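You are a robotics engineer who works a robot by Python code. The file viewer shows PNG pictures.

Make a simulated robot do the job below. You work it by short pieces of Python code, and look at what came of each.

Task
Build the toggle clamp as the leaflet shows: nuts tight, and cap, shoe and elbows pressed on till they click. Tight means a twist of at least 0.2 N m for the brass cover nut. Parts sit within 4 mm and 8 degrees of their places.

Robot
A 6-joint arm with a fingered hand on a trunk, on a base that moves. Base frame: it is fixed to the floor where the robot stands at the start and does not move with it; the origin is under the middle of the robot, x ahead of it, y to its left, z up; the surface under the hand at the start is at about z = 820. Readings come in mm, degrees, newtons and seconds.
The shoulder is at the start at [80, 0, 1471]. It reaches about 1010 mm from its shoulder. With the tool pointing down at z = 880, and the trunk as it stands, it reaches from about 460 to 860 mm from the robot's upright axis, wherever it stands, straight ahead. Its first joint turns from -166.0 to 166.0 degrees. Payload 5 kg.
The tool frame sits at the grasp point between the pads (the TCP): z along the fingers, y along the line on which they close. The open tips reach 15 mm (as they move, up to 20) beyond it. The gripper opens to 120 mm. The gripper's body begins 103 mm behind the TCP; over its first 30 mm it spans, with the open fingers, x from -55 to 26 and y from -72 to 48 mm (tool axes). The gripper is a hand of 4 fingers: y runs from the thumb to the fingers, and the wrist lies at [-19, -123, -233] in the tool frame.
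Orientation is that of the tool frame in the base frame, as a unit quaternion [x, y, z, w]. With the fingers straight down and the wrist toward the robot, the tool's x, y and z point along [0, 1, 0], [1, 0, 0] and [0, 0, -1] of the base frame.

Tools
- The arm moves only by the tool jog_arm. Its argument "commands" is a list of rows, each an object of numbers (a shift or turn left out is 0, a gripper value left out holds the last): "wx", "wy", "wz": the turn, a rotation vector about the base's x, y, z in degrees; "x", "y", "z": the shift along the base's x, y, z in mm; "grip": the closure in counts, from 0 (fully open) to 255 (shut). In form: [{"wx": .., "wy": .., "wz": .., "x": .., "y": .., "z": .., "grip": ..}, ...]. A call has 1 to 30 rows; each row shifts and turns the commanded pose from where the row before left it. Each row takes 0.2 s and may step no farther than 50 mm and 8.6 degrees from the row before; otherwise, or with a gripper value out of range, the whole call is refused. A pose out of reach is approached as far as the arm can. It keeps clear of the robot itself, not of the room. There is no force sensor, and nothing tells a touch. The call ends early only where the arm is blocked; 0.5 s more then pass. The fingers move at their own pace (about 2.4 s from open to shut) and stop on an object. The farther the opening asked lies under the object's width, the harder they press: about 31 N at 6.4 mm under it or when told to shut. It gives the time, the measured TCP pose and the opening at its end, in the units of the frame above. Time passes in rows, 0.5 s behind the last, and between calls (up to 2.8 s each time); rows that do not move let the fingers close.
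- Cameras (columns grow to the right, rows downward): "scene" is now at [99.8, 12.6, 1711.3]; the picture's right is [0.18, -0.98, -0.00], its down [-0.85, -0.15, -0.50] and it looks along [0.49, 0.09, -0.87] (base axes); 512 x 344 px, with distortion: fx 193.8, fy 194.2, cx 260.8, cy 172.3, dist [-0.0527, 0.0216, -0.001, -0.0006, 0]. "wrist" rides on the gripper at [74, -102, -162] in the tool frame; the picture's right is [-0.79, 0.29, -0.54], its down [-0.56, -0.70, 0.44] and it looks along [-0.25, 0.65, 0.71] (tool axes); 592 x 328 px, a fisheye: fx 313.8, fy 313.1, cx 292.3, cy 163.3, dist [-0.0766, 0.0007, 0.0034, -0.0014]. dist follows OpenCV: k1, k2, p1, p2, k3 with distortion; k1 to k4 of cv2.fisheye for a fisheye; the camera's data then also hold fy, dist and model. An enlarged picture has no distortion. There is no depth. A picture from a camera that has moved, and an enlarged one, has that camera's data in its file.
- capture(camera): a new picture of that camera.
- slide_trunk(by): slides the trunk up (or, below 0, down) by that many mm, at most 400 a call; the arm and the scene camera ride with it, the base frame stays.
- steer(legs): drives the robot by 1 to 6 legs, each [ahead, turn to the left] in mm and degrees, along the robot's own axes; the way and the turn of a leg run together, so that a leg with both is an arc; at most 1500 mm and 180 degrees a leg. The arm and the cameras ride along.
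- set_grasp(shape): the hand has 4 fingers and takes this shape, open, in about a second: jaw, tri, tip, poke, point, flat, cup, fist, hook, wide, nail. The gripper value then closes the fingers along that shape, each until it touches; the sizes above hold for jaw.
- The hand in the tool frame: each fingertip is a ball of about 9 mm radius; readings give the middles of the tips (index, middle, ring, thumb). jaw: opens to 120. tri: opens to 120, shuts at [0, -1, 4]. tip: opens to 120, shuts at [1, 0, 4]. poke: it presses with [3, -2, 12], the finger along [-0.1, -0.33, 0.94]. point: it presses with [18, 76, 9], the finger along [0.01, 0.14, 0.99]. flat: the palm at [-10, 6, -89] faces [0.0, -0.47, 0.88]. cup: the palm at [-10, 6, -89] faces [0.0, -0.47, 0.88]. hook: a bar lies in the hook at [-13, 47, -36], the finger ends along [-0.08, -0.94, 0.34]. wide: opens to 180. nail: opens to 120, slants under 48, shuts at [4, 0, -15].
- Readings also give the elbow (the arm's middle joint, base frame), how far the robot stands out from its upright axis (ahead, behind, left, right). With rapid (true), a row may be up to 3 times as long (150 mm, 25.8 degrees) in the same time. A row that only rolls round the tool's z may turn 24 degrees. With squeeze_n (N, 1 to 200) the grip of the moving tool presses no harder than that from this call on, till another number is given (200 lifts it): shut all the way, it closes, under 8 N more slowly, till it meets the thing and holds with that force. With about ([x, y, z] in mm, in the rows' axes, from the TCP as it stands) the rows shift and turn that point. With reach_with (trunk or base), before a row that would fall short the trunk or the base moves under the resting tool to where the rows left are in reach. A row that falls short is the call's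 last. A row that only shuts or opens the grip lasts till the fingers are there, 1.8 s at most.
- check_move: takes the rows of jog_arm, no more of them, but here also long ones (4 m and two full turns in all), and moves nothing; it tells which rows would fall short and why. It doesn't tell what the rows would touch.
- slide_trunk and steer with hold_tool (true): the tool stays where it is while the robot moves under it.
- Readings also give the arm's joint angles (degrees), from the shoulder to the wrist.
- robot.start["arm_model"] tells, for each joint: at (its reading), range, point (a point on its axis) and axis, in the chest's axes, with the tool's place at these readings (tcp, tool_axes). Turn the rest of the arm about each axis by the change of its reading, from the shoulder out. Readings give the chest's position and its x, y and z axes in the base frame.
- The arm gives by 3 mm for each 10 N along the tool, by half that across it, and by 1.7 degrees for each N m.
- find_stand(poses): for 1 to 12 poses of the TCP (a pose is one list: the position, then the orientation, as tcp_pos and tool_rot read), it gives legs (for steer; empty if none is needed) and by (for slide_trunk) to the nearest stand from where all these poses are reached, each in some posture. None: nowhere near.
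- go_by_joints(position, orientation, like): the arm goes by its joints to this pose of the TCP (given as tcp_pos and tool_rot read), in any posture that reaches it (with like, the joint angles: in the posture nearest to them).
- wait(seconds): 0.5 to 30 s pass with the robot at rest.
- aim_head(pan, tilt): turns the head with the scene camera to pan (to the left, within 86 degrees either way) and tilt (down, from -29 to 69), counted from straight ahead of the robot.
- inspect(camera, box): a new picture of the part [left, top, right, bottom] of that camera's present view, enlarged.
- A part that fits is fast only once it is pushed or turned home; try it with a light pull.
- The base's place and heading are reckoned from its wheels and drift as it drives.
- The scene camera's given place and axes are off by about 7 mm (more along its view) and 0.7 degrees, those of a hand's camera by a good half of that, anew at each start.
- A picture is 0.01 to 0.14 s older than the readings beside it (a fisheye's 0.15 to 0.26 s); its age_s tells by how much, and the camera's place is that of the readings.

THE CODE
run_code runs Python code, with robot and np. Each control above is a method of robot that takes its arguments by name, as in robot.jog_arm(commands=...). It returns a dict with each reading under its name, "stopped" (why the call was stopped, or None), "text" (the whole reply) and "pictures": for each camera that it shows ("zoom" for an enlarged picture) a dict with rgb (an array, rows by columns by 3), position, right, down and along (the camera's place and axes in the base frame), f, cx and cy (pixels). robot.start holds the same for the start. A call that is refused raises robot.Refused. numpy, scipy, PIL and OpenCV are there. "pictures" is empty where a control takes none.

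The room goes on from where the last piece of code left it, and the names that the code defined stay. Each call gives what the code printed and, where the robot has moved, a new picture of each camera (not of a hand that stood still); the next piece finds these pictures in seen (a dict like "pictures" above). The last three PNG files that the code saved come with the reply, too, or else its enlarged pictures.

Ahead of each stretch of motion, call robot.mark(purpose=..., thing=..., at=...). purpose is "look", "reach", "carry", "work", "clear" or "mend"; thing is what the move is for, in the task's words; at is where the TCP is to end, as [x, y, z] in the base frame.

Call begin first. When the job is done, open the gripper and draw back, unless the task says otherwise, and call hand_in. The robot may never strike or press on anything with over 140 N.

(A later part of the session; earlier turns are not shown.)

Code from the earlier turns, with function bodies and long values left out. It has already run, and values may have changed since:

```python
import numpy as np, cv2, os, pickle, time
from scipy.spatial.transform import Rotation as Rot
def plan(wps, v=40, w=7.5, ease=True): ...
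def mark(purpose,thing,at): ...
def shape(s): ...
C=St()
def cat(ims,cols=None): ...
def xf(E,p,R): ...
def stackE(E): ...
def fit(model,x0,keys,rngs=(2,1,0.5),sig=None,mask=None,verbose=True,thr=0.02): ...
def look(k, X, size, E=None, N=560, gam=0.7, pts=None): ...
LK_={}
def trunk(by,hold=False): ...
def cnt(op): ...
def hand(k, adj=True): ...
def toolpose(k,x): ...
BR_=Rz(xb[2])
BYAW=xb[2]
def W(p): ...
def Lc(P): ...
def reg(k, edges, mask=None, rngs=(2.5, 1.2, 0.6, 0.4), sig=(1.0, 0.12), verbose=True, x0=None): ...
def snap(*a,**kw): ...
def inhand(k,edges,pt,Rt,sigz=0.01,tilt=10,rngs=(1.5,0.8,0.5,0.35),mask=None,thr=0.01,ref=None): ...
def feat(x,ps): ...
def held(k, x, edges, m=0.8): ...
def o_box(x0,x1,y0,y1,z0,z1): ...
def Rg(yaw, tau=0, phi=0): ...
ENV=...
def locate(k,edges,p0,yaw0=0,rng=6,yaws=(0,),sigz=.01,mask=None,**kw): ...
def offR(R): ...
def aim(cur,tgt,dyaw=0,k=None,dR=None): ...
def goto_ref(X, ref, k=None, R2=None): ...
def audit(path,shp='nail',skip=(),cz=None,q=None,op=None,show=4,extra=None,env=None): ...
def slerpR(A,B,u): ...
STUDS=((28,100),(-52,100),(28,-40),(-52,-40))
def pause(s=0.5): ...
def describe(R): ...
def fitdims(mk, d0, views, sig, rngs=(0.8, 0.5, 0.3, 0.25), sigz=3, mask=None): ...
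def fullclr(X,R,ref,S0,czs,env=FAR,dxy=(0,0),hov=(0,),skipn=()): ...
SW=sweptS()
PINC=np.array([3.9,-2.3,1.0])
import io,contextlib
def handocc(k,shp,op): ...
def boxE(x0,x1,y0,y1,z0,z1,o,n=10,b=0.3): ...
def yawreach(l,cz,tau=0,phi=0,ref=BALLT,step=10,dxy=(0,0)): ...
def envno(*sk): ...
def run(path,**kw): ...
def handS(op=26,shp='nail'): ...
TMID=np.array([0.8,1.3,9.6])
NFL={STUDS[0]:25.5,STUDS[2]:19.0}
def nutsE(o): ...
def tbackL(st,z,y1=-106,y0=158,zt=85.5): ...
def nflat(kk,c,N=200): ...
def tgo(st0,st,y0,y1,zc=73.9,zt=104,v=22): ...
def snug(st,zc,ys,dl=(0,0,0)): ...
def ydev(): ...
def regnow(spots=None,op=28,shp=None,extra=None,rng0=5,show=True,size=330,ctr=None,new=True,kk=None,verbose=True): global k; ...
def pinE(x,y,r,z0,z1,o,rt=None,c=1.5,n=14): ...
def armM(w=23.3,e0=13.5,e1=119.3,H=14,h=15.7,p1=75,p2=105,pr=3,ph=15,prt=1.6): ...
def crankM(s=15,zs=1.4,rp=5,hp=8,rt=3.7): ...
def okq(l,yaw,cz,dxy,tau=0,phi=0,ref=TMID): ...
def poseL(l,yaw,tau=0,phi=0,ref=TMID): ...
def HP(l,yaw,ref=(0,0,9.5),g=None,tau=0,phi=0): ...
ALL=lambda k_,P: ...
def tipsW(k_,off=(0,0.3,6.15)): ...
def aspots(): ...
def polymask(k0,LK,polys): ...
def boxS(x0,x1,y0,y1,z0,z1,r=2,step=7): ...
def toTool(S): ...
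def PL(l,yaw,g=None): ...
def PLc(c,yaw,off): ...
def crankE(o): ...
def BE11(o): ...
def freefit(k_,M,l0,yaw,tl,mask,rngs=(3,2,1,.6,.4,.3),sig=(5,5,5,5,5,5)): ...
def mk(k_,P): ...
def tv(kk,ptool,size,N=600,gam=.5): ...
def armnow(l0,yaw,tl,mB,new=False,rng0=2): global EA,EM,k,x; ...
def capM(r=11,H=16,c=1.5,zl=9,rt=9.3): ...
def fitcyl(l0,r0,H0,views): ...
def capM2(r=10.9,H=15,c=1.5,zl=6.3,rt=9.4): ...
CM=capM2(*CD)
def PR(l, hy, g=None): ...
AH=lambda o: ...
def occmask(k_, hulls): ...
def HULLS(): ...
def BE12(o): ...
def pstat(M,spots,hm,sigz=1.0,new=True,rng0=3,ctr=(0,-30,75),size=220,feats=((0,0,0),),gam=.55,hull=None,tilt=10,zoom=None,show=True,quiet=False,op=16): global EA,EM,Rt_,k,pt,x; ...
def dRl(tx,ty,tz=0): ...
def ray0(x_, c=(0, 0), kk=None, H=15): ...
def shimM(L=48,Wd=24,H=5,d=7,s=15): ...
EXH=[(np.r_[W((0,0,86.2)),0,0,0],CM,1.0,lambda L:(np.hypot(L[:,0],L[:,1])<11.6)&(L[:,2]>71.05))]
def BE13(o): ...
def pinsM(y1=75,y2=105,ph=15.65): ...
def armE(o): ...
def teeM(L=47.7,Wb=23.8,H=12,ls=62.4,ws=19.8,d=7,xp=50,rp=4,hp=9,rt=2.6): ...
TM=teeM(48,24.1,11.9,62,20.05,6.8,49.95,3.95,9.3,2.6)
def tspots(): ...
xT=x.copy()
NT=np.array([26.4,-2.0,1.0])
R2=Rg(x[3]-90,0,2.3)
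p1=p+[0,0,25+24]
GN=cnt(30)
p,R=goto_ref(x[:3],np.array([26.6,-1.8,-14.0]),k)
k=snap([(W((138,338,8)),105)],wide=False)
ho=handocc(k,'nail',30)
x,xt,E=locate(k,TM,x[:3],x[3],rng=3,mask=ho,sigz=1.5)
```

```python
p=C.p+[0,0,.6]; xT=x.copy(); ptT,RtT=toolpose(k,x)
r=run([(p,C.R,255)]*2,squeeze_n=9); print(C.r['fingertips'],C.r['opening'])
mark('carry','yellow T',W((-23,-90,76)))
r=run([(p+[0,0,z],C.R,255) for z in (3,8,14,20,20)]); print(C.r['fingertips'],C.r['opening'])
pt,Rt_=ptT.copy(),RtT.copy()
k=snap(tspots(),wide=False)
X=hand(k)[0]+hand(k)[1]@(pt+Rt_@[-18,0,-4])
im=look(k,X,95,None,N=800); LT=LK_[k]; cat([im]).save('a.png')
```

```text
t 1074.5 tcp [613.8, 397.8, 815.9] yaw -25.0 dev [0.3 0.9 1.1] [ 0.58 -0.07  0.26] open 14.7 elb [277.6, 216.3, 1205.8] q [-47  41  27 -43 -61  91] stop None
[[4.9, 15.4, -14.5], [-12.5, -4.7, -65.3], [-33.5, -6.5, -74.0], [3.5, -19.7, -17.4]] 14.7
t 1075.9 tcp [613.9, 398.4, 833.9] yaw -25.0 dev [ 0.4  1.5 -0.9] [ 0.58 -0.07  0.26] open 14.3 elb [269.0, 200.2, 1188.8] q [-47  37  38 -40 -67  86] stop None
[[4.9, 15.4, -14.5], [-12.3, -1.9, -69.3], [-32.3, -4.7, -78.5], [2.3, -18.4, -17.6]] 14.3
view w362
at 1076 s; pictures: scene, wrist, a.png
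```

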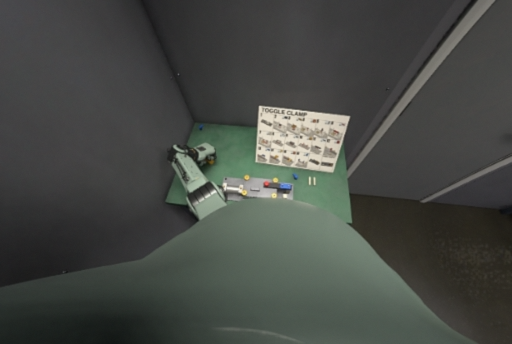

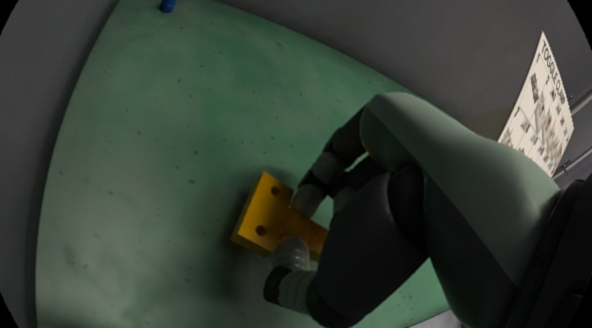

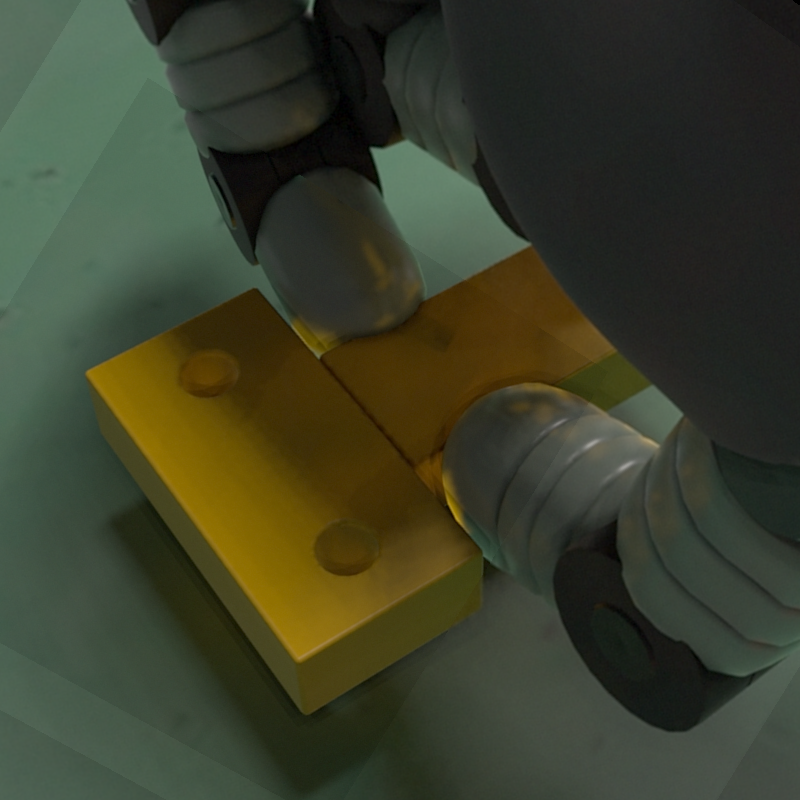

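```python
mT=polymask(k,LT,[[(100,-200),(160,60),(195,150),(250,265),(290,325),(325,345),(385,338),(428,300),(385,190),(380,-200)],[(380,-200),(385,140),(475,185),(530,245),(610,350),(688,420),(660,445),(560,383),(510,380),(460,410),(438,460),(450,520),(490,570),(560,620),(680,740),(1400,820),(1400,-200)]])
x,pt,Rt_,EA=inhand(k,TM,pt+[0,-.5,1.5],Rt_,sigz=2,mask=mT,rngs=(2.5,1.5,1,.6,.4,.3))
print(pt-ptT,np.degrees(Rot.from_matrix(Rt_@RtT.T).as_rotvec()))
P,T=stackE(EA); m_=mT(k,P); i1=look(k,X,95,[(P[m_],T[m_])],N=700)
pt0,Rt0=pt.copy(),Rt_.copy(); p=C.p.copy()
r=run([(p+BR_@[-.2*z,-.4*z,z],C.R,255) for z in (5,14,24,30,30)]); print(C.r['fingertips'],C.r['opening'])
k=snap(tspots(),wide=False); X=hand(k)[0]+hand(k)[1]@(pt+Rt_@[-18,0,-4])
x,pt,Rt_,EA=inhand(k,TM,pt,Rt_,sigz=1,mask=mT,rngs=(1.5,1,.6,.4,.3))
print(pt-pt0,np.degrees(Rot.from_matrix(Rt_@Rt0.T).as_rotvec()))
P,T=stackE(EA); m_=mT(k,P); cat([i1,look(k,X,95,[(P[m_],T[m_])],N=700)]).save('a.png')
```

```text
x [622.18 423.06 846.27  66.37  -1.37   0.62] sd [0.13 0.16 0.3  0.12 0.16 0.24]
  w362 157/292 med 0.02
  tool [ 26.7   -2.33 -11.92] local [147.11 359.2   29.86] yaw 63.56 tilt [-1.37  0.62]
[-0.34 -1.39  1.34] [ 0.08 -1.39 -1.75]
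t 1077.1 tcp [607.8, 384.5, 864.3] yaw -25.0 dev [-0.3 -0.1 -0.5] [ 0.58 -0.07  0.26] open 14.3 elb [249.5, 177.5, 1163.2] q [-46  32  53 -38 -74  79] stop None
[[4.9, 15.4, -14.5], [-12.3, -1.9, -69.3], [-32.3, -4.7, -78.5], [2.3, -18.4, -17.6]] 14.3
view w363
x [616.63 408.96 875.47  66.47  -1.49   0.55] sd [0.13 0.15 0.29 0.11 0.16 0.24]
  w363 161/292 med 0.03
  tool [ 26.62  -2.1  -11.47] local [140.87 345.39  59.06] yaw 63.66 tilt [-1.49  0.55]
[-0.08  0.22  0.45] [-0.13 -0.12 -0.11]
at 1077 s; pictures: scene, wrist, a.png
```

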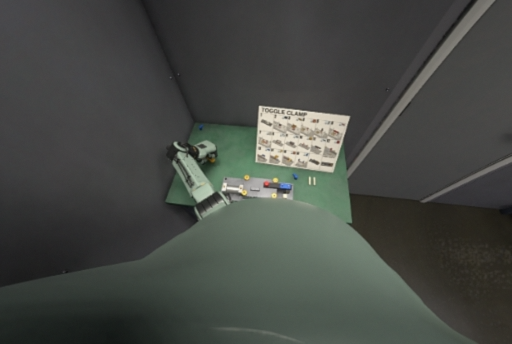

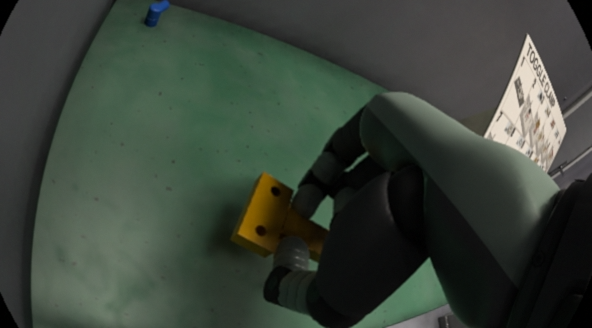

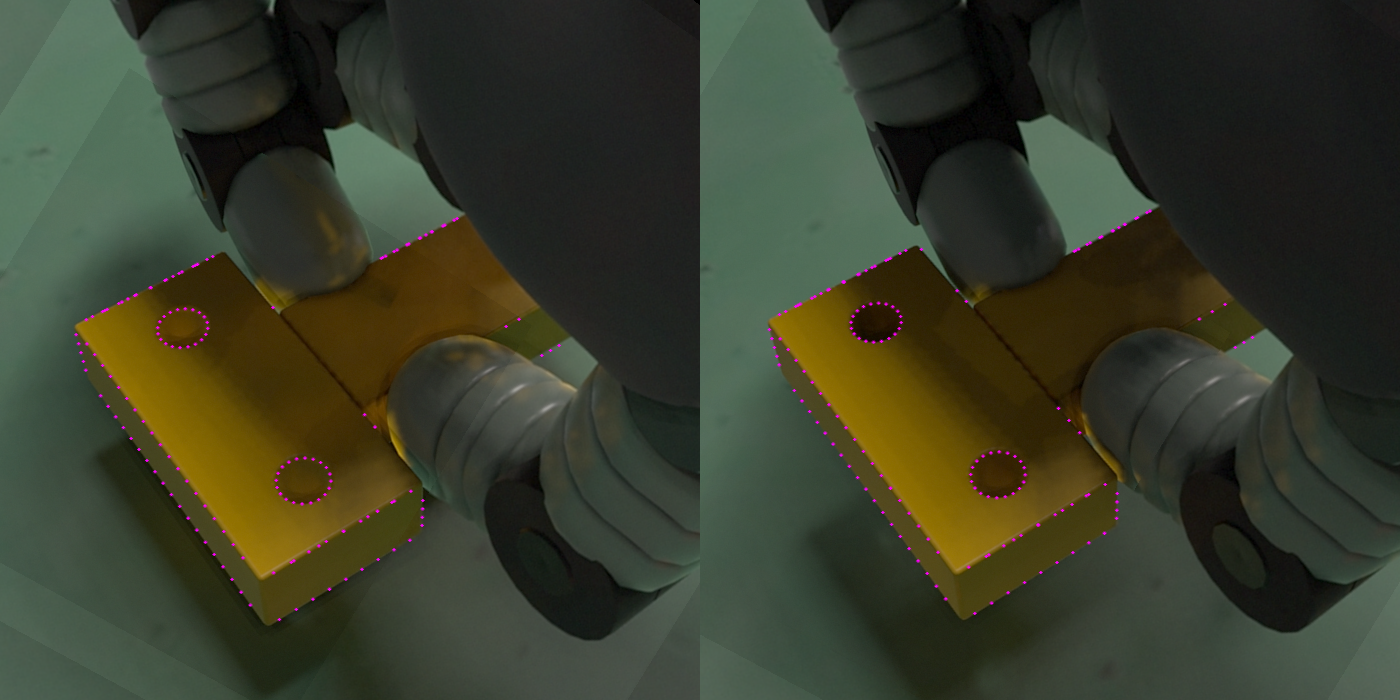

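```python
ENV.pop('T',None)
exT=toTool(np.vstack([boxS(-12,12,-24,24,-12,0),boxS(-62,-12,-10,10,-12,0)]))
pa=plan([PL((115,290,108),55),PL((55,100,124),28),PL((12,-50,120),5),PL((1,-87,110),0.5),PL((0.1,-89.9,101.5),0.05)],30,7)
audit(pa,'nail',op=15,extra=exT,show=6); print(describe(pa[-1][1]))
```

```text
margins [117.7  66.1  40.9 122.7   4.7  80.3] err 0.01 max step [3.4 3.6 8.9 0.5 5.2 1.3]
rows 18 [(3.0, 'part', 'armpins', 17), (13.7, 'part', 'shimon', 17), (13.8, 'part', 'postN', 17), (18.8, 'part', 'arm', 17), (21.1, 'thumb', 'capon', 13), (26.5, 'part', 'nutFR', 17)]
yaw -91.5 tau 2.1 phi 2.0
at 1077 s; pictures: none, as the robot has not moved
```

```python
r=run(pa+[pa[-1]]*3)
XSH=np.r_[W((0.3,-89.9,75.85)),BYAW,0,0]
EXH=EXH[:1]+[(XSH,lambda o: boxE(-12,12,-24,24,-5,0,o),.8,lambda L:(L[:,2]>76))]
TH=lambda o: boxE(-62,12,-24,24,-12,0,o)
MSP=[(W((*c,62)),55) for c in STUDS]+[(W((-12,0,56)),170),(W((-51,-90,70)),50),(W((0,-95,72)),85),(W((0,0,76)),55),(W((5,-45,62)),110),(W((30,-120,8)),90)]
pstat(TM,tspots(),mT,sigz=.6,feats=((0,15,-12),(0,-15,-12),(-51,0,-12)),ctr=(-5,-55,75),size=200,zoom=((0,-90,90),85),op=15)
```

```text
t 1081.3 tcp [473.9, -35.0, 905.1] yaw -88.6 dev [0.3 0.9 0.2] [ 0.15 -0.49  0.13] open 14.2 elb [113.0, 7.9, 1080.8] q [ -15    0  105  -41 -108   92] stop None
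view w364
x [-3.2  -1.25  0.36  0.35 -0.43 -0.21] sd [0.23 0.22 0.12 0.07 0.07 0.02]
  w364 486/1156 med 0.13
x [497.6  -32.46 916.35   0.54   0.24   1.21] sd [0.02 0.03 0.01 0.09 0.12 0.15]
  w364 165/292 med 0.03
  tool [ 27.43  -1.58 -10.89] local [  0.33 -89.65  99.94] yaw -2.27 tilt [0.24 1.21]
feat [[0.67, -74.6, 88.01], [-0.52, -104.58, 87.88], [-50.87, -87.57, 89.01]] change [0.82 0.52 0.58] [-0.38 -2.23  2.11] hand-cmd [-0.39  0.95 -1.49] tilt local [0.3  1.19] open 14.2
at 1081 s; pictures: scene, wrist, a.png
```

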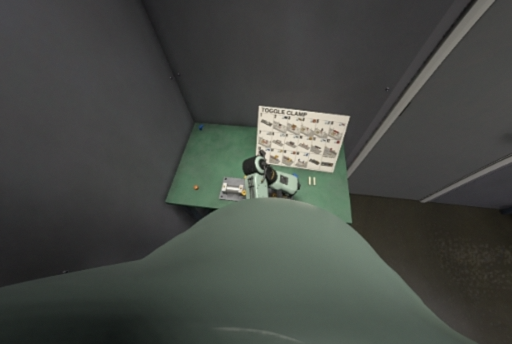

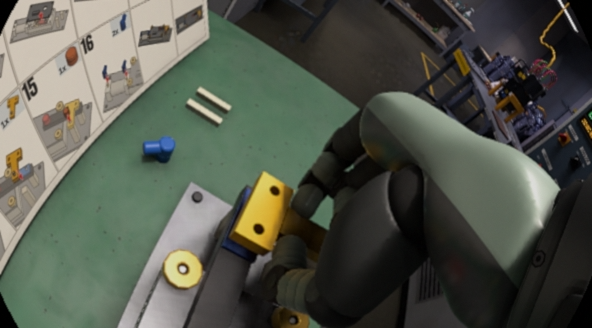

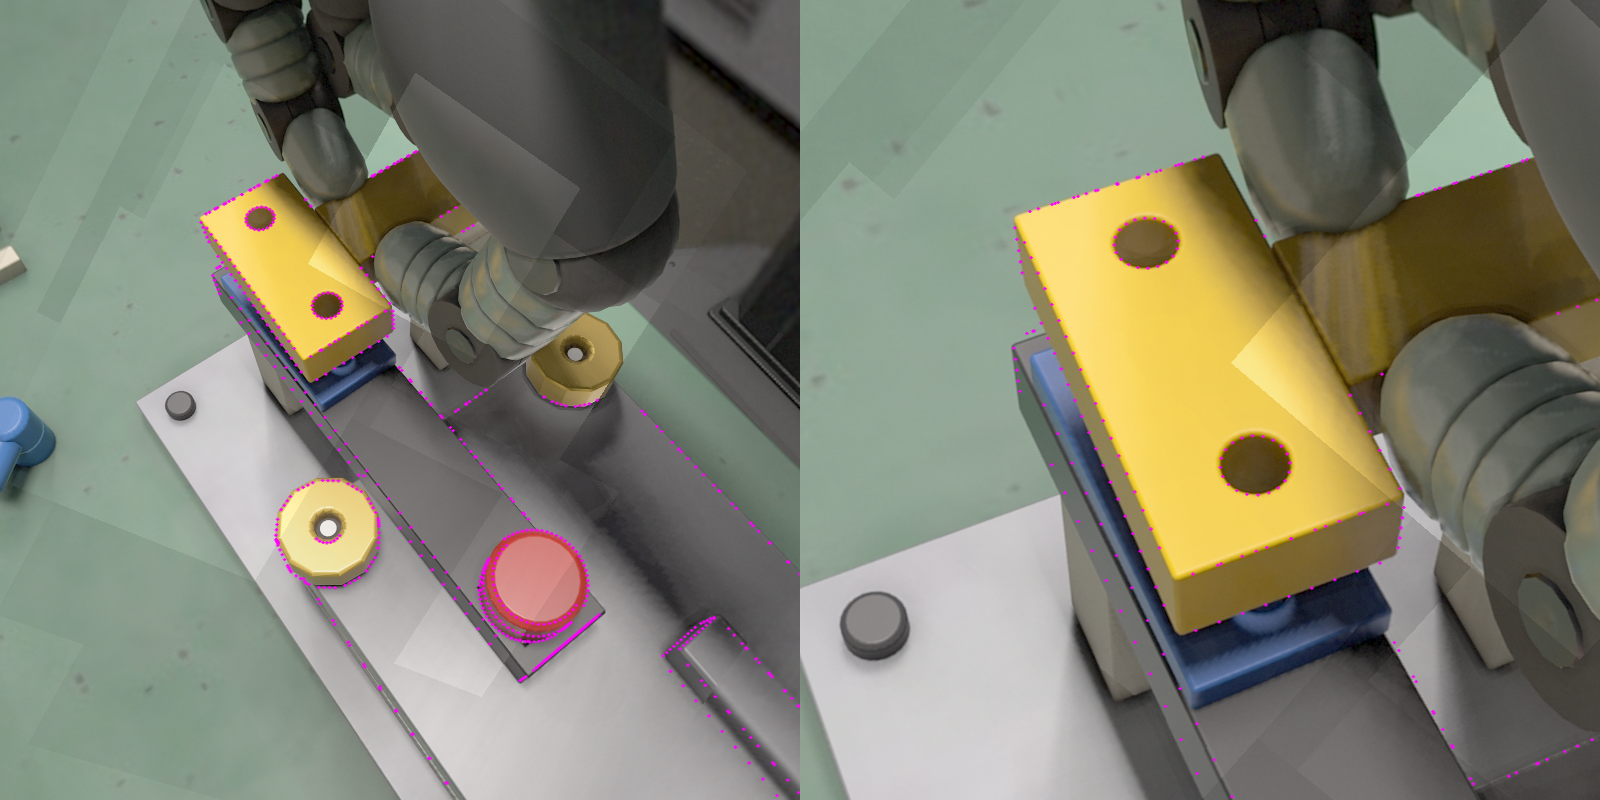

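```python
def BE14(o): return nutsE(o)+armE(o)+xf(CM(o-[0,0,86.2]),[0,0,86.2],np.eye(3))
BEM=BE14
pstat(TM,tspots(),mT,sigz=.6,feats=((0,15,-12),(0,-15,-12),(-51,0,-12)),ctr=(0,-5,75),size=110,zoom=((5,-100,80),70),op=15,new=False,gam=.45)
```

```text
x [-1.55 -0.64  0.16  0.12  0.11 -0.29] sd [0.3  0.24 0.15 0.07 0.09 0.03]
  w364 305/736 med 0.10
x [497.63 -32.48 916.82   0.48  -0.07   1.74] sd [0.03 0.03 0.01 0.09 0.12 0.15]
  w364 165/292 med 0.03
  tool [ 27.4   -1.5  -10.76] local [  0.36 -89.67 100.41] yaw -2.33 tilt [-0.07  1.74]
feat [[0.6, -74.68, 88.4], [-0.62, -104.66, 88.42], [-50.94, -87.59, 89.96]] change [-0.04  0.07  0.13] [-0.07  0.01 -0.02] hand-cmd [-0.45  1.   -0.63] tilt local [0.02 1.74] open 14.2
at 1081 s; pictures: a.png
```

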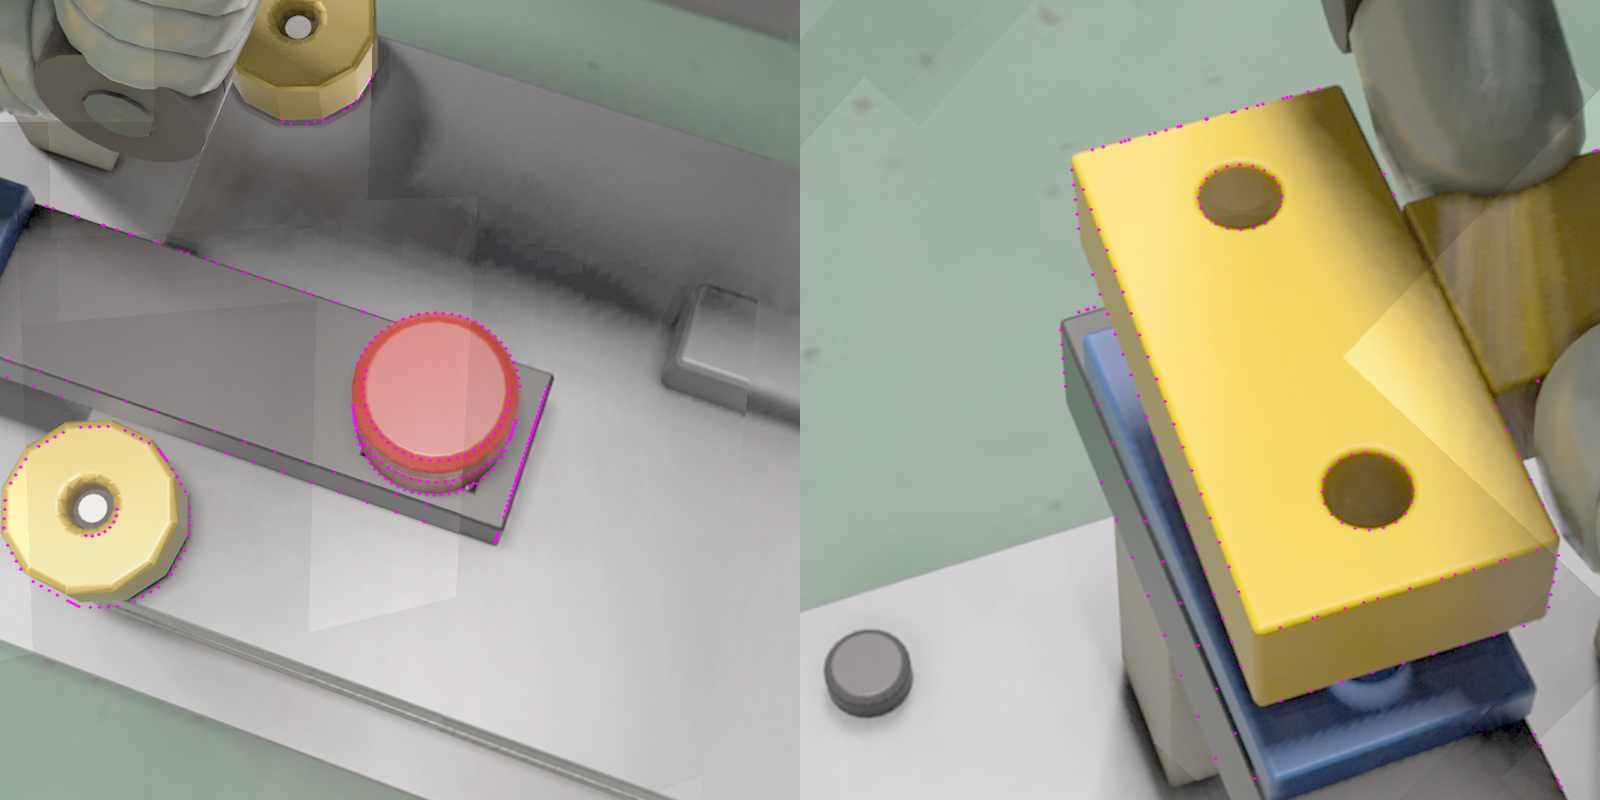

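```python
cur=feat(x,[[0,0,-12]])[0]
p,R=aim(cur,(0.12,-89.92,88.3),dR=dRl(-0.1,-1.5,2.35))
r=run([((C.p+p)/2,slerpR(C.R,R,.5),255)]+[(p,R,255)]*4)
pstat(TM,tspots(),mT,sigz=.4,feats=((0,15,-12),(0,-15,-12),(-51,0,-12)),ctr=(0,-5,75),size=110,zoom=((5,-100,80),70),op=15,gam=.45)
```

```text
t 1082.4 tcp [474.4, -36.8, 903.9] yaw -86.3 dev [ 0.4  0.4 -0.2] [ 0.51 -0.65  0.12] open 14.2 elb [100.5, 4.1, 1079.8] q [ -15   -2  107  -40 -105   91] stop None
view w365
x [-2.34  0.3   0.33  0.03  0.08 -0.16] sd [0.3  0.26 0.15 0.08 0.09 0.03]
  w365 326/736 med 0.10
x [497.91 -33.54 917.63   3.05   0.05   0.1 ] sd [0.02 0.03 0.01 0.09 0.12 0.15]
  w365 164/292 med 0.03
  tool [ 27.41  -1.47 -10.7 ] local [  0.59 -90.75 101.22] yaw 0.24 tilt [0.05 0.1 ]
feat [[0.51, -75.74, 89.24], [0.63, -105.74, 89.21], [-50.43, -90.95, 89.31]] change [0.01 0.03 0.07] [ 0.05 -0.03 -0.03] hand-cmd [0.06 0.12 0.28] tilt local [0.06 0.1 ] open 14.2
at 1082 s; pictures: scene, wrist, a.png
```

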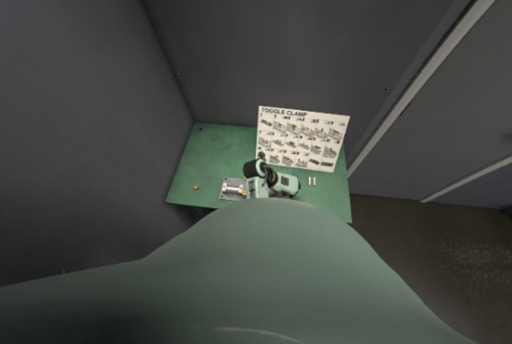

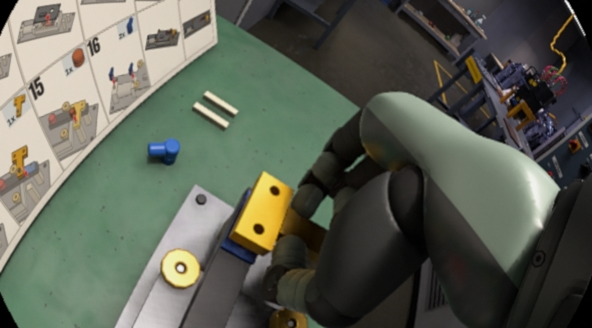

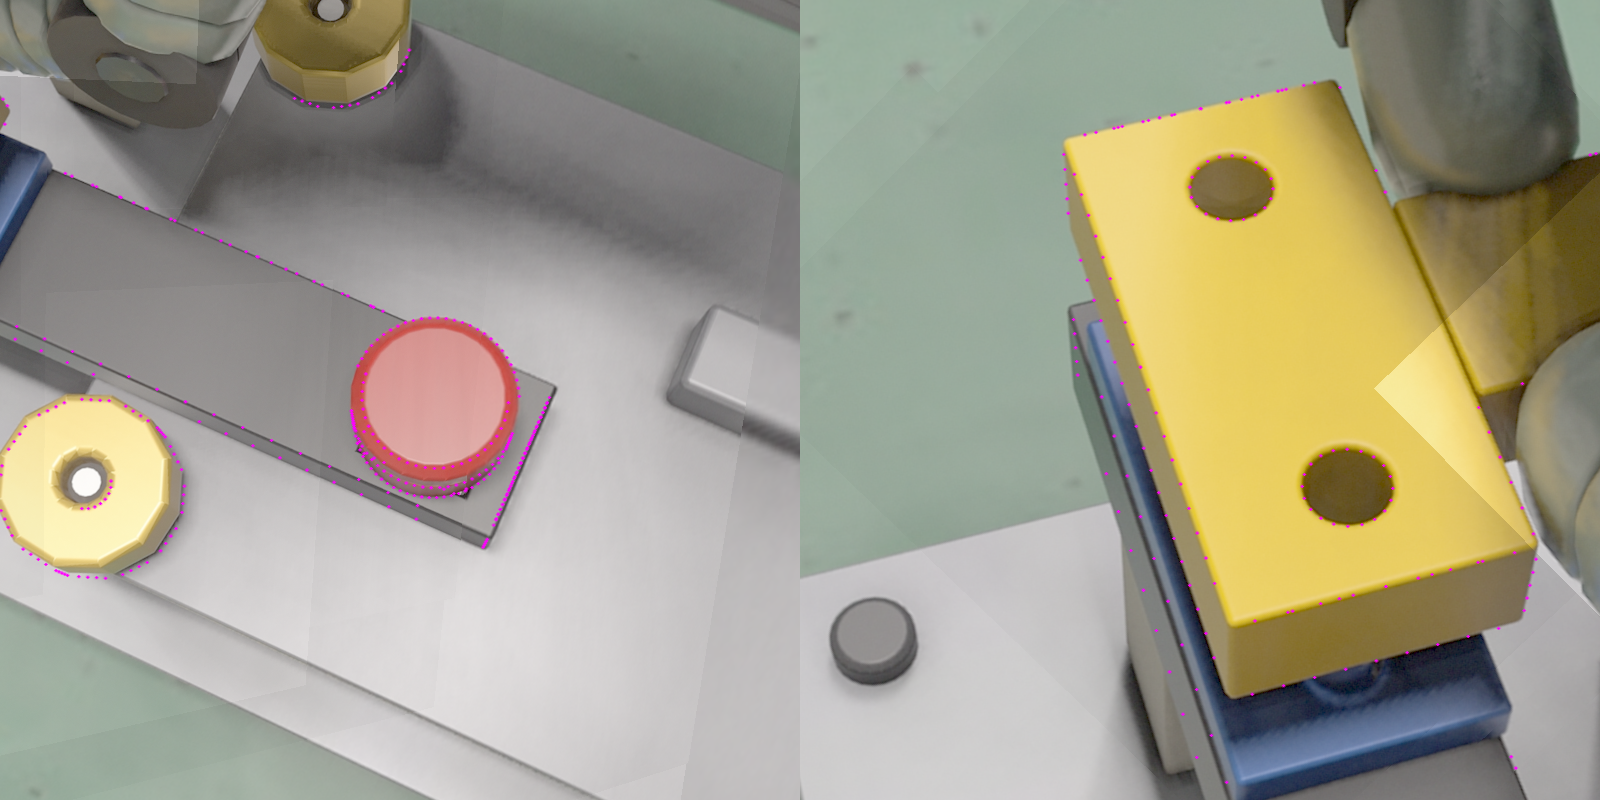

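```python
p=C.p+BR_@[-0.4,0.75,0]
r=run([(p-[0,0,d],C.R,255) for d in (0.3,1.4,2.6,3.8,5,6.2,7.2,7.2)])
pstat(TM,tspots(),mT,sigz=.4,feats=((0,15,-12),(0,-15,-12),(-51,0,-12)),ctr=(0,-5,75),size=110,zoom=((5,-100,80),70),op=15,gam=.45)
```

```text
t 1084.3 tcp [474.9, -36.6, 896.8] yaw -86.4 dev [ 1.3 -0.1 -0.1] [ 0.51 -0.77  0.01] open 13.8 elb [97.9, 3.5, 1077.4] q [ -15   -2  106  -40 -104   92] stop None
view w366
x [-2.61 -0.22  0.29  0.06  0.08 -0.21] sd [0.3  0.26 0.15 0.08 0.1  0.03]
  w366 314/736 med 0.09
x [496.19 -33.35 911.54   4.     0.42  -5.11] sd [0.03 0.03 0.01 0.1  0.12 0.16]
  w366 159/292 med 0.04
  tool [ 26.38  -1.1  -11.82] local [ -1.12 -90.47  95.13] yaw 1.19 tilt [ 0.42 -5.11]
feat [[-0.36, -75.44, 83.19], [0.26, -105.44, 83.16], [-50.83, -91.49, 78.61]] change [-1.03  0.38 -1.13] [-0.01  5.21 -0.93] hand-cmd [-0.17  0.1   0.3 ] tilt local [ 0.17 -5.13] open 13.8
at 1084 s; pictures: scene, wrist, a.png
```

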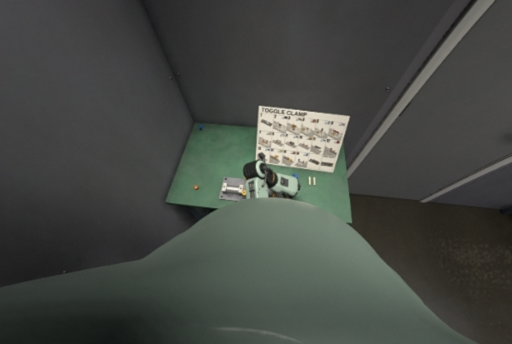

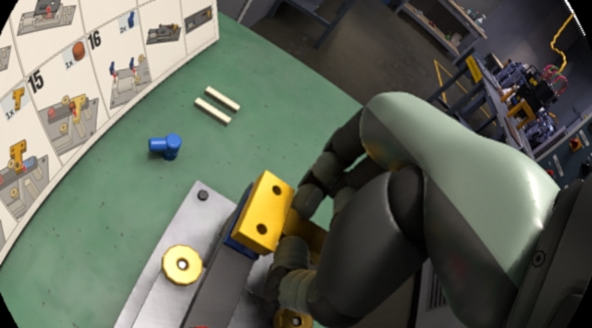

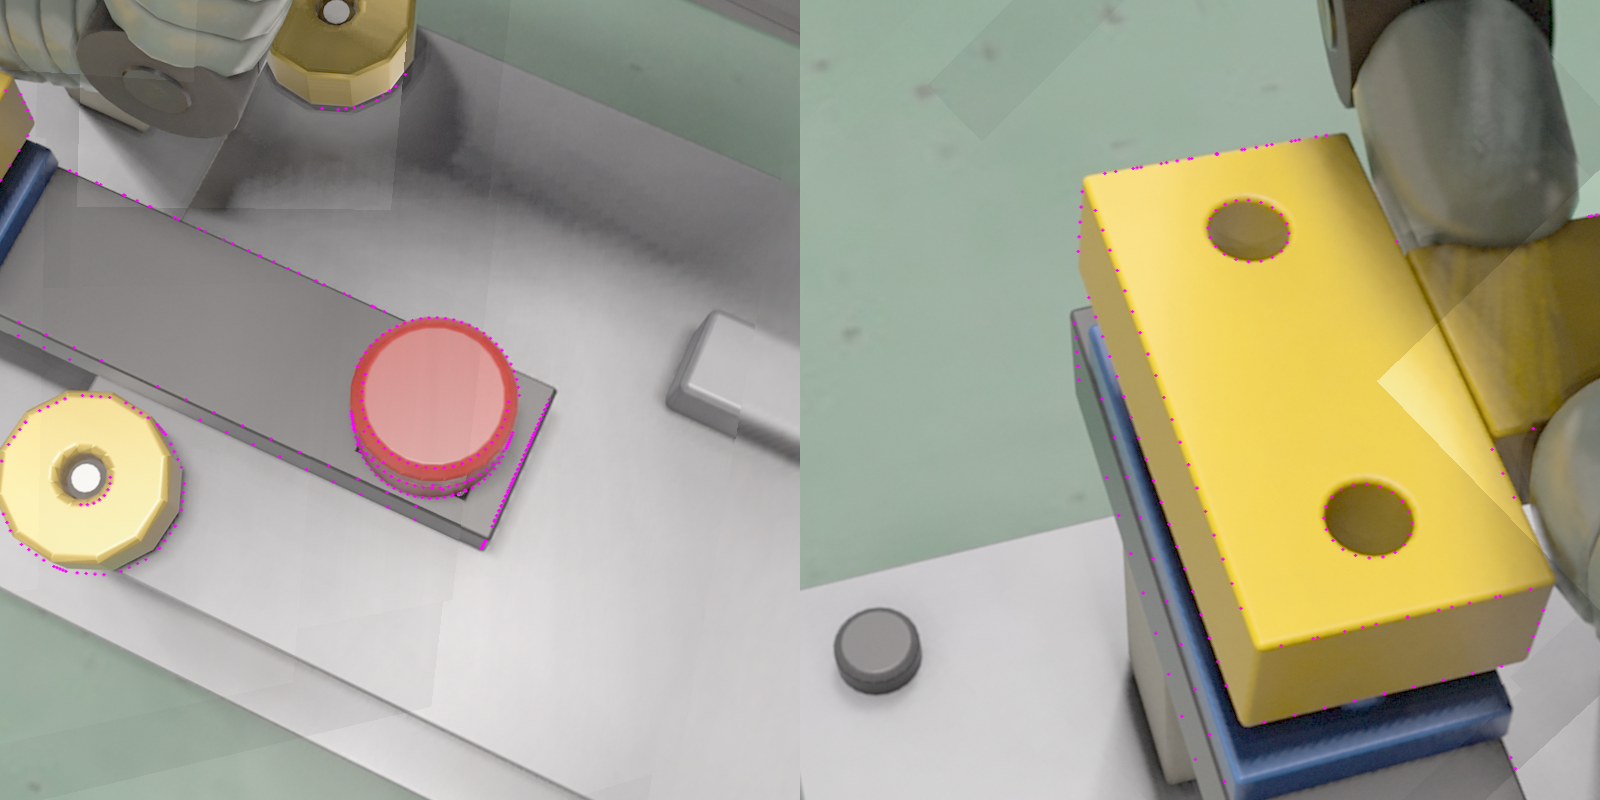

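```python
p=C.p+BR_@[0.2,0.2,0]
r=run([(p-[0,0,d],C.R,255) for d in (1.2,2.4,3.6,4.8,4.8)])
pstat(TM,tspots(),mT,sigz=1.0,feats=((0,15,-12),(0,-15,-12),(-51,0,-12)),ctr=(0,-5,75),size=110,zoom=((5,-100,80),70),op=15,gam=.45)
```

```text
t 1085.3 tcp [475.4, -36.5, 892.5] yaw -86.3 dev [ 1.6 -0.2  0.4] [ 0.51 -0.65  0.12] open 13.8 elb [97.9, 3.5, 1077.4] q [ -15   -2  105  -40 -104   93] stop None
view w367
x [-1.95  0.27  0.99 -0.01  0.09 -0.1 ] sd [0.33 0.28 0.15 0.09 0.11 0.05]
  w367 268/736 med 0.12
x [497.42 -32.62 907.25   3.99   0.26  -2.19] sd [0.03 0.03 0.01 0.09 0.12 0.15]
  w367 161/292 med 0.03
  tool [ 26.77  -1.63 -11.43] local [  0.14 -89.81  90.84] yaw 1.18 tilt [ 0.26 -2.19]
feat [[0.29, -74.78, 78.88], [0.91, -104.78, 78.82], [-50.35, -90.83, 76.89]] change [ 0.39 -0.53  0.39] [ 0.1  -2.86  0.07] hand-cmd [0.47 0.   1.23] tilt local [ 0.15 -2.2 ] open 13.8
at 1085 s; pictures: scene, wrist, a.png
```

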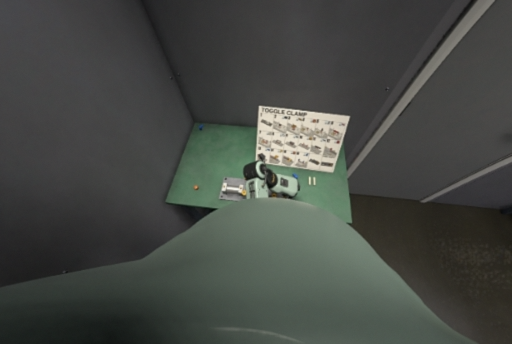

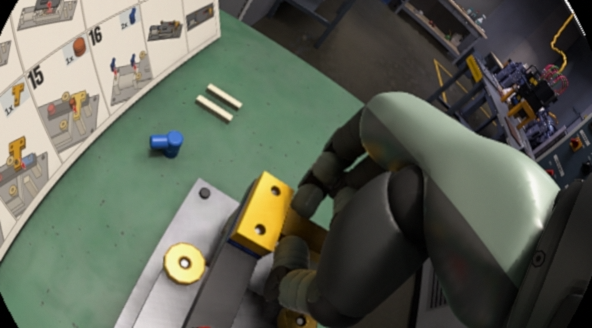

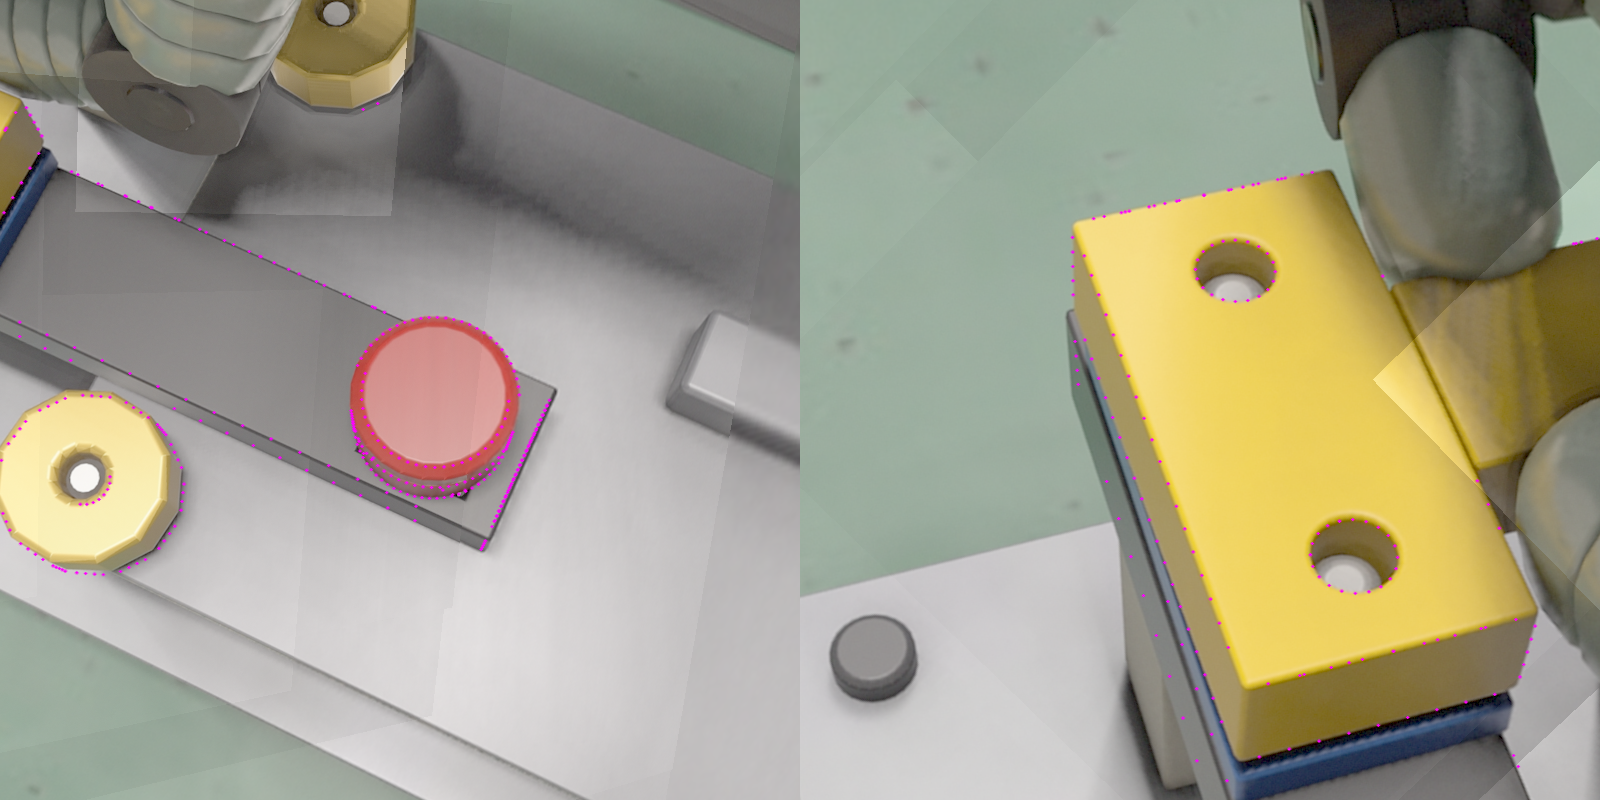

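```python
p=C.p+BR_@[-0.2,0,0]
r=run([(p-[0,0,d],C.R,255) for d in (1.1,2.1)])
mark('clear','yellow T',p+[0,0,30])
p=C.p.copy(); GR=cnt(27)
r=run([(p,C.R,GR)])
pa=[(p+BR_@[-min(z*.15,1),0,z],C.R,GR) for z in (3,9,18,28)]
sv=(C.p.copy(),C.R.copy(),C.g); C.p,C.R,C.g=pa[-1]
pa+=plan([HP((-20,-60,125),-60,PINC,GR)],22,8); C.p,C.R,C.g=sv
audit(pa,'nail',op=27,show=3)
r=run(pa+[pa[-1]]*2)
k=snap([(W((-20,-90,82)),110),(W((-50,-90,88)),50),(W((0,-90,84)),60)]+MSP,wide=True); kG=k
XTT=np.r_[W((0.1,-89.9,87.85)),BYAW,0,0]
oc=occmask(k,HULLS()); ho=handocc(k,'nail',27); hd=held(k,XTT,TH)
EM=reg(k,BEM,mask=lambda k_,P: oc(k_,P)&ho(k_,P)&hd(k_,P),rngs=(5,3,1.5,.8,.5,.3),sig=(2,.15))
x,E=freefit(k,TM,(0,-90,87.85),0.5,(0,0),ho,rngs=(2,1.5,1,.6,.4,.3),sig=(5,5,2,5,5,5)); print(feat(x,[(0,15,-12),(0,-15,-12),(-50,0,-12)]))
cat([look(k,W((-20,-90,80)),110,None,N=700),look(k,W((-10,-50,68)),190,E,N=700)]).save('a.png')
```

```text
t 1086.0 tcp [474.0, -36.9, 891.0] yaw -86.4 dev [ 0.4 -0.6  1. ] [ 0.39 -0.66 -0.  ] open 13.8 elb [97.9, 3.5, 1077.4] q [ -15   -2  105  -40 -104   93] stop None
t 1087.5 tcp [472.0, -34.9, 891.2] yaw -86.3 dev [-1.6  1.4  1.2] [ 0.39 -0.65  0.11] open 26.5 elb [95.9, 4.7, 1080.3] q [ -15   -2  105  -40 -103   93] stop None
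margins [148.4  60.4  28.8 122.8   7.7  79.6] err 0.00 max step [0.4 1.2 2.6 1.9 2.4 6.9]
rows 9 [(5.6, 'thumb', 'shimon', 0), (9.2, 'thumb', 'arm', 0), (11.3, 'index', 'armpins', 0)]
t 1089.8 tcp [475.4, -8.3, 942.0] yaw -57.0 dev [-0.4 -0.6  0.2] [ 0.21 -0.3   0.18] open 26.1 elb [76.0, -3.1, 1076.9] q [-15  -6 119 -35 -98  62] stop None
view w368
x [-1.5  -1.13 -1.53  0.12 -0.08 -0.14] sd [0.34 0.31 0.15 0.08 0.09 0.03]
  w368 377/736 med 0.10
x [497.3  -32.64 902.41   3.53  -0.44   0.17] sd [0.03 0.22 0.3  0.1  0.2  0.17]
  w368 173/292 med 0.02
  local [  0.02 -89.82  86.  ] yaw 0.72 tilt [-0.43  0.19]
[[  -0.21  -74.91   73.89]
 [   0.16 -104.91   74.11]
 [ -50.02  -90.54   74.17]]
at 1090 s; pictures: scene, wrist, a.png
```

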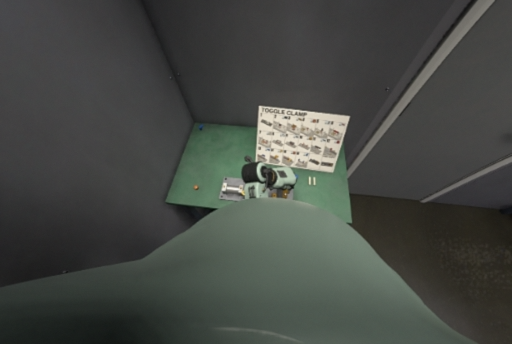

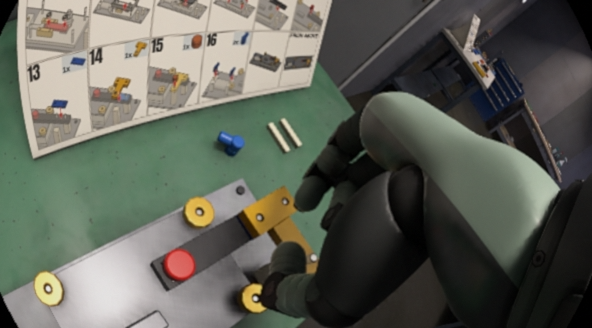

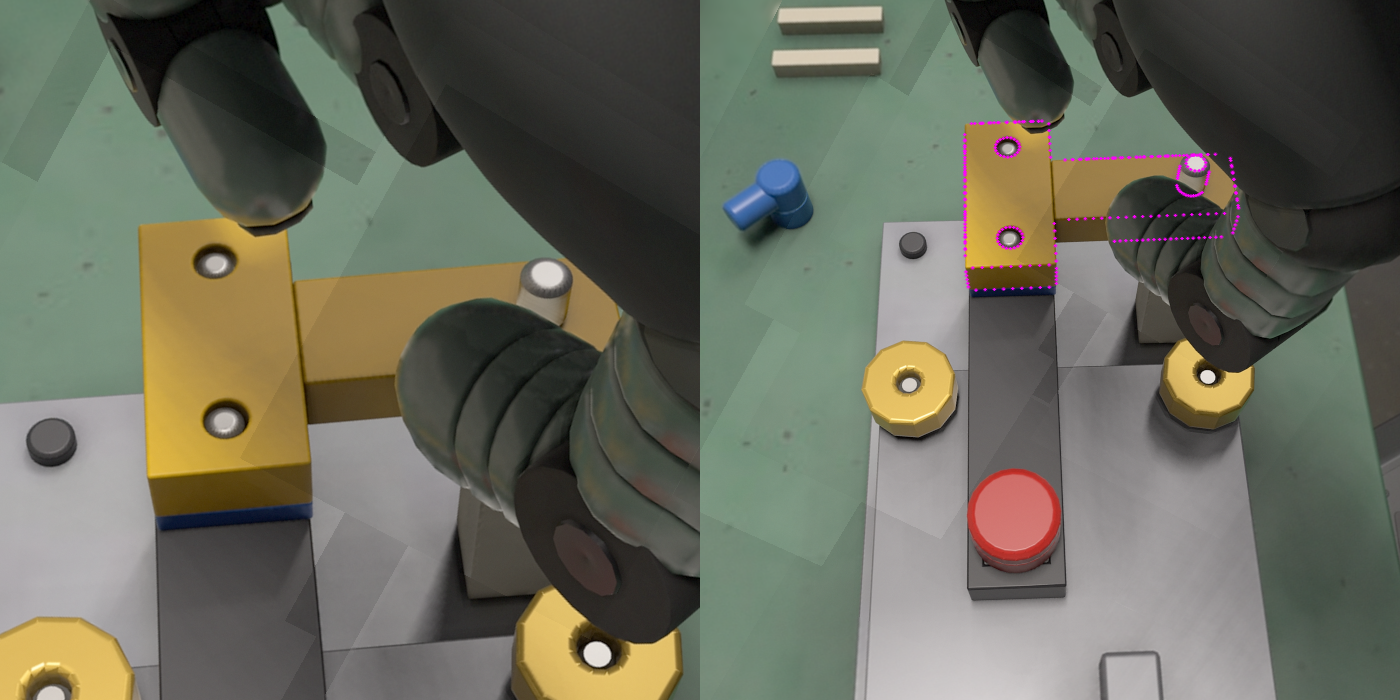

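```python
for c in STUDS[2:]: print(c,round(nflat(k,c)[0],1))
xTT=x.copy()
xs={}
for kk in ('w348','w338','w339'):
    with contextlib.redirect_stdout(io.StringIO()): xs[kk]=locate(kk,capM2(9.9,17,1.5,7,8.4),W((-28,357.5,17)),0,rng=5,mask=ALL)[0]
m,x0,sg,ks=fitdims(capM2,[9.9,17,1.5,7,8.4],xs,[.3,1,.3,1,.5],sigz=.3); sg[5+3::4]=.01
xx=fit(m,x0,ks,rngs=(1,.6,.4,.3,.25),sig=sg,mask=ALL,thr=.005); HD=xx[:5]; print(HD,[Lc(xx[5+4*i:8+4*i]).round(1).tolist() for i in range(len(ks))])
cat([look(kk,xx[5+4*i:8+4*i]-[0,0,8],36,m(xx,kk),N=450) for i,kk in enumerate(ks)]).save('a.png')
ENV['Ton']=o_box(-12,12,-114,-66,75,87.85); ENV['Tstem']=o_box(-62,-12,-100.5,-80,75.8,87.85)
for cz in (1488,): 
    print(yawreach((-28,357,11),cz,ref=TMID)); print(yawreach((-50,-90.5,99),cz,ref=TMID)); print(yawreach((-50,-90.5,125),cz,ref=TMID))
for yw in (-50,-40,30,40,50): print(yw,okq((-50,-90.5,99),yw,1488,(0,0))[1].round(),okq((-28,357,11),yw,1488,(0,0))[1].round())
```

```text
(28, -40) 23.3
(-52, -40) 21.4
x [  9.89  16.94   1.25   7.32   8.02 446.91 414.87 833.36   0.   447.96 415.85 833.35  -0.   446.92 416.45 833.52   0.  ] sd [0.03 0.16 0.13 0.15 0.05 0.25 0.07 0.26 0.01 0.12 0.09 0.27 0.01 0.15 0.11 0.27 0.01]
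  w348 123/124 med 0.04; w338 123/124 med 0.03; w339 121/124 med 0.10
[ 9.89 16.94  1.25  7.32  8.02] [[-28.4, 359.6, 16.9], [-27.3, 360.6, 16.9], [-28.3, 361.2, 17.1]]
.|.........|#########|#########|######...|
.|........#|####.....|.######..|.........|
.|.........|####.....|#######..|.........|
-50 [ -9. -13. 122. -30. -87.  52.] [-61.  29.  54. -35. -95. 109.]
-40 [ -5. -15. 124. -24. -81.  40.] [-61.  25.  61. -37. -91.  99.]
30 [ 23.  -9. 119.  30. -87. -51.] [-50.   7.  86. -12. -58.  20.]
40 [ 24.  -6. 116.  34. -93. -60.] [-47.   7.  86.  -3. -56.   5.]
50 [ 25.  -3. 113.  36. -99. -68.] [-44.   8.  85.   7. -57. -11.]
at 1090 s; pictures: a.png
```

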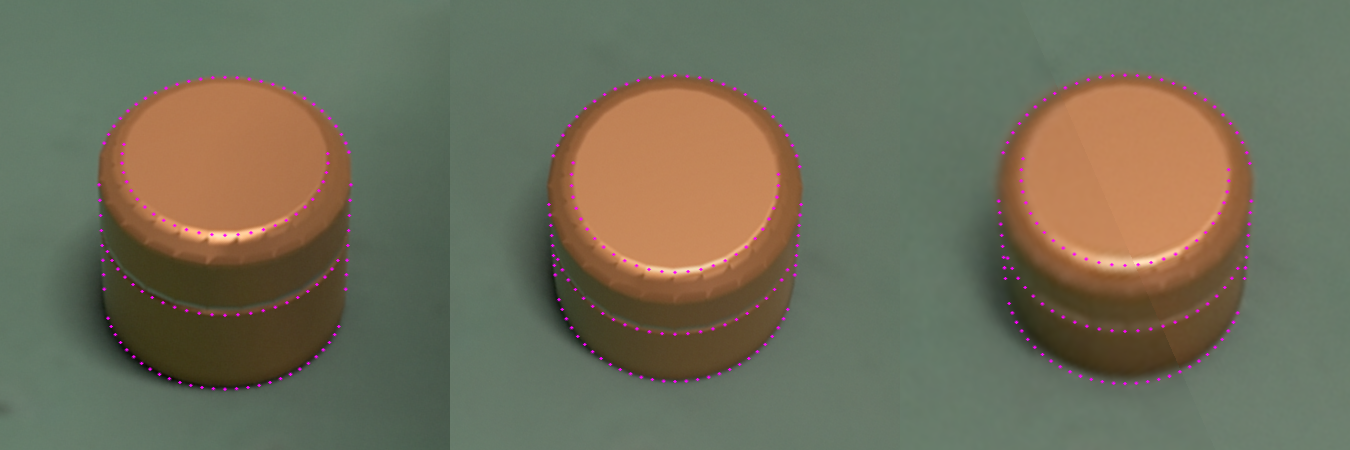

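```python
NFL[STUDS[2]]=23.3; NFL[STUDS[3]]=21.4
HM=capM2(9.95,17,1.3,7.2,8.1); SHOE=(-28,360)
print(fullclr(C.p+offR(C.R),C.R,np.zeros(3),SW,(),env=ENV))
mark('reach','orange shoe',W((*SHOE,11)))
GC=cnt(26); CREF=np.array([0.8,2.3,9.6])
wps=[HP((-5,90,130),-20,CREF,GC),HP((-22,300,105),25,CREF,GC),HP((*SHOE,65),35,CREF,GC),HP((*SHOE,38),35,CREF,GC)]
pa=plan(wps,32,8); audit(pa,'tri',op=26,show=4); audit(pa[:8],'tri',op=110,show=3)
```

```text
(19.2, None, [(19.2, 'sweep', 'Ton'), (19.2, 'sweep', 'Tstem'), (21.1, 'sweep', 'armpins')], None)
margins [115.4  59.6  26.7 129.2  18.  111.1] err 0.00 max step [3.4 1.9 5.2 2.8 3.7 4.3]
rows 17 [(10.4, 'thumb', 'shoe', 16), (20.4, 'mid', 'Ton', 0), (20.7, 'mid', 'Tstem', 0), (23.4, 'index', 'armpins', 0)]
margins [127.7  59.6  26.7 129.2  18.  111.1] err 0.00 max step [3.4 0.8 1.4 2.2 2.1 4.3]
rows 8 [(20.0, 'mid', 'Ton', 0), (21.5, 'mid', 'armpins', 0), (26.0, 'mid', 'Tstem', 0)]
at 1090 s; pictures: none, as the robot has not moved
```

```python
shape('tri'); SHP='tri'
pa=plan(wps,32,8); r=run(pa+[pa[-1]]*2)
k=snap([(W((*SHOE,8)),45),(W((360,443,12)),60)],wide=True); kH=k
ho=handocc(k,'tri',26)
x,xt,E=locate(k,HM,W((*SHOE,17)),0,rng=5,mask=ho)
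cat([look(k,x[:3],70,E,N=600,pts=tipsW(k))]).save('a.png')
```

```text
tri 110.8 [[10.1, 66.0, 5.1], [-10.9, 63.0, 5.5], [-32.5, -7.0, -66.3], [0.8, -68.0, 3.0]]
t 1095.1 tcp [445.9, 412.4, 864.1] yaw 37.9 dev [-1.8 -0.6  0.7] [0.1  0.46 0.13] open 26.3 elb [137.3, 67.4, 1089.7] q [-49   7  90  -7 -62  12] stop None
view w369
x [446.81 414.05 833.41  -0.     0.    -0.  ] sd [ 0.04  0.04  0.01 30.    0.    0.  ]
  w369 77/124 med 0.08
  local [-28.49 358.81  17.  ] yaw -2.81 tool [-0.32  0.51 30.19]
at 1095 s; pictures: scene, wrist, a.png
```

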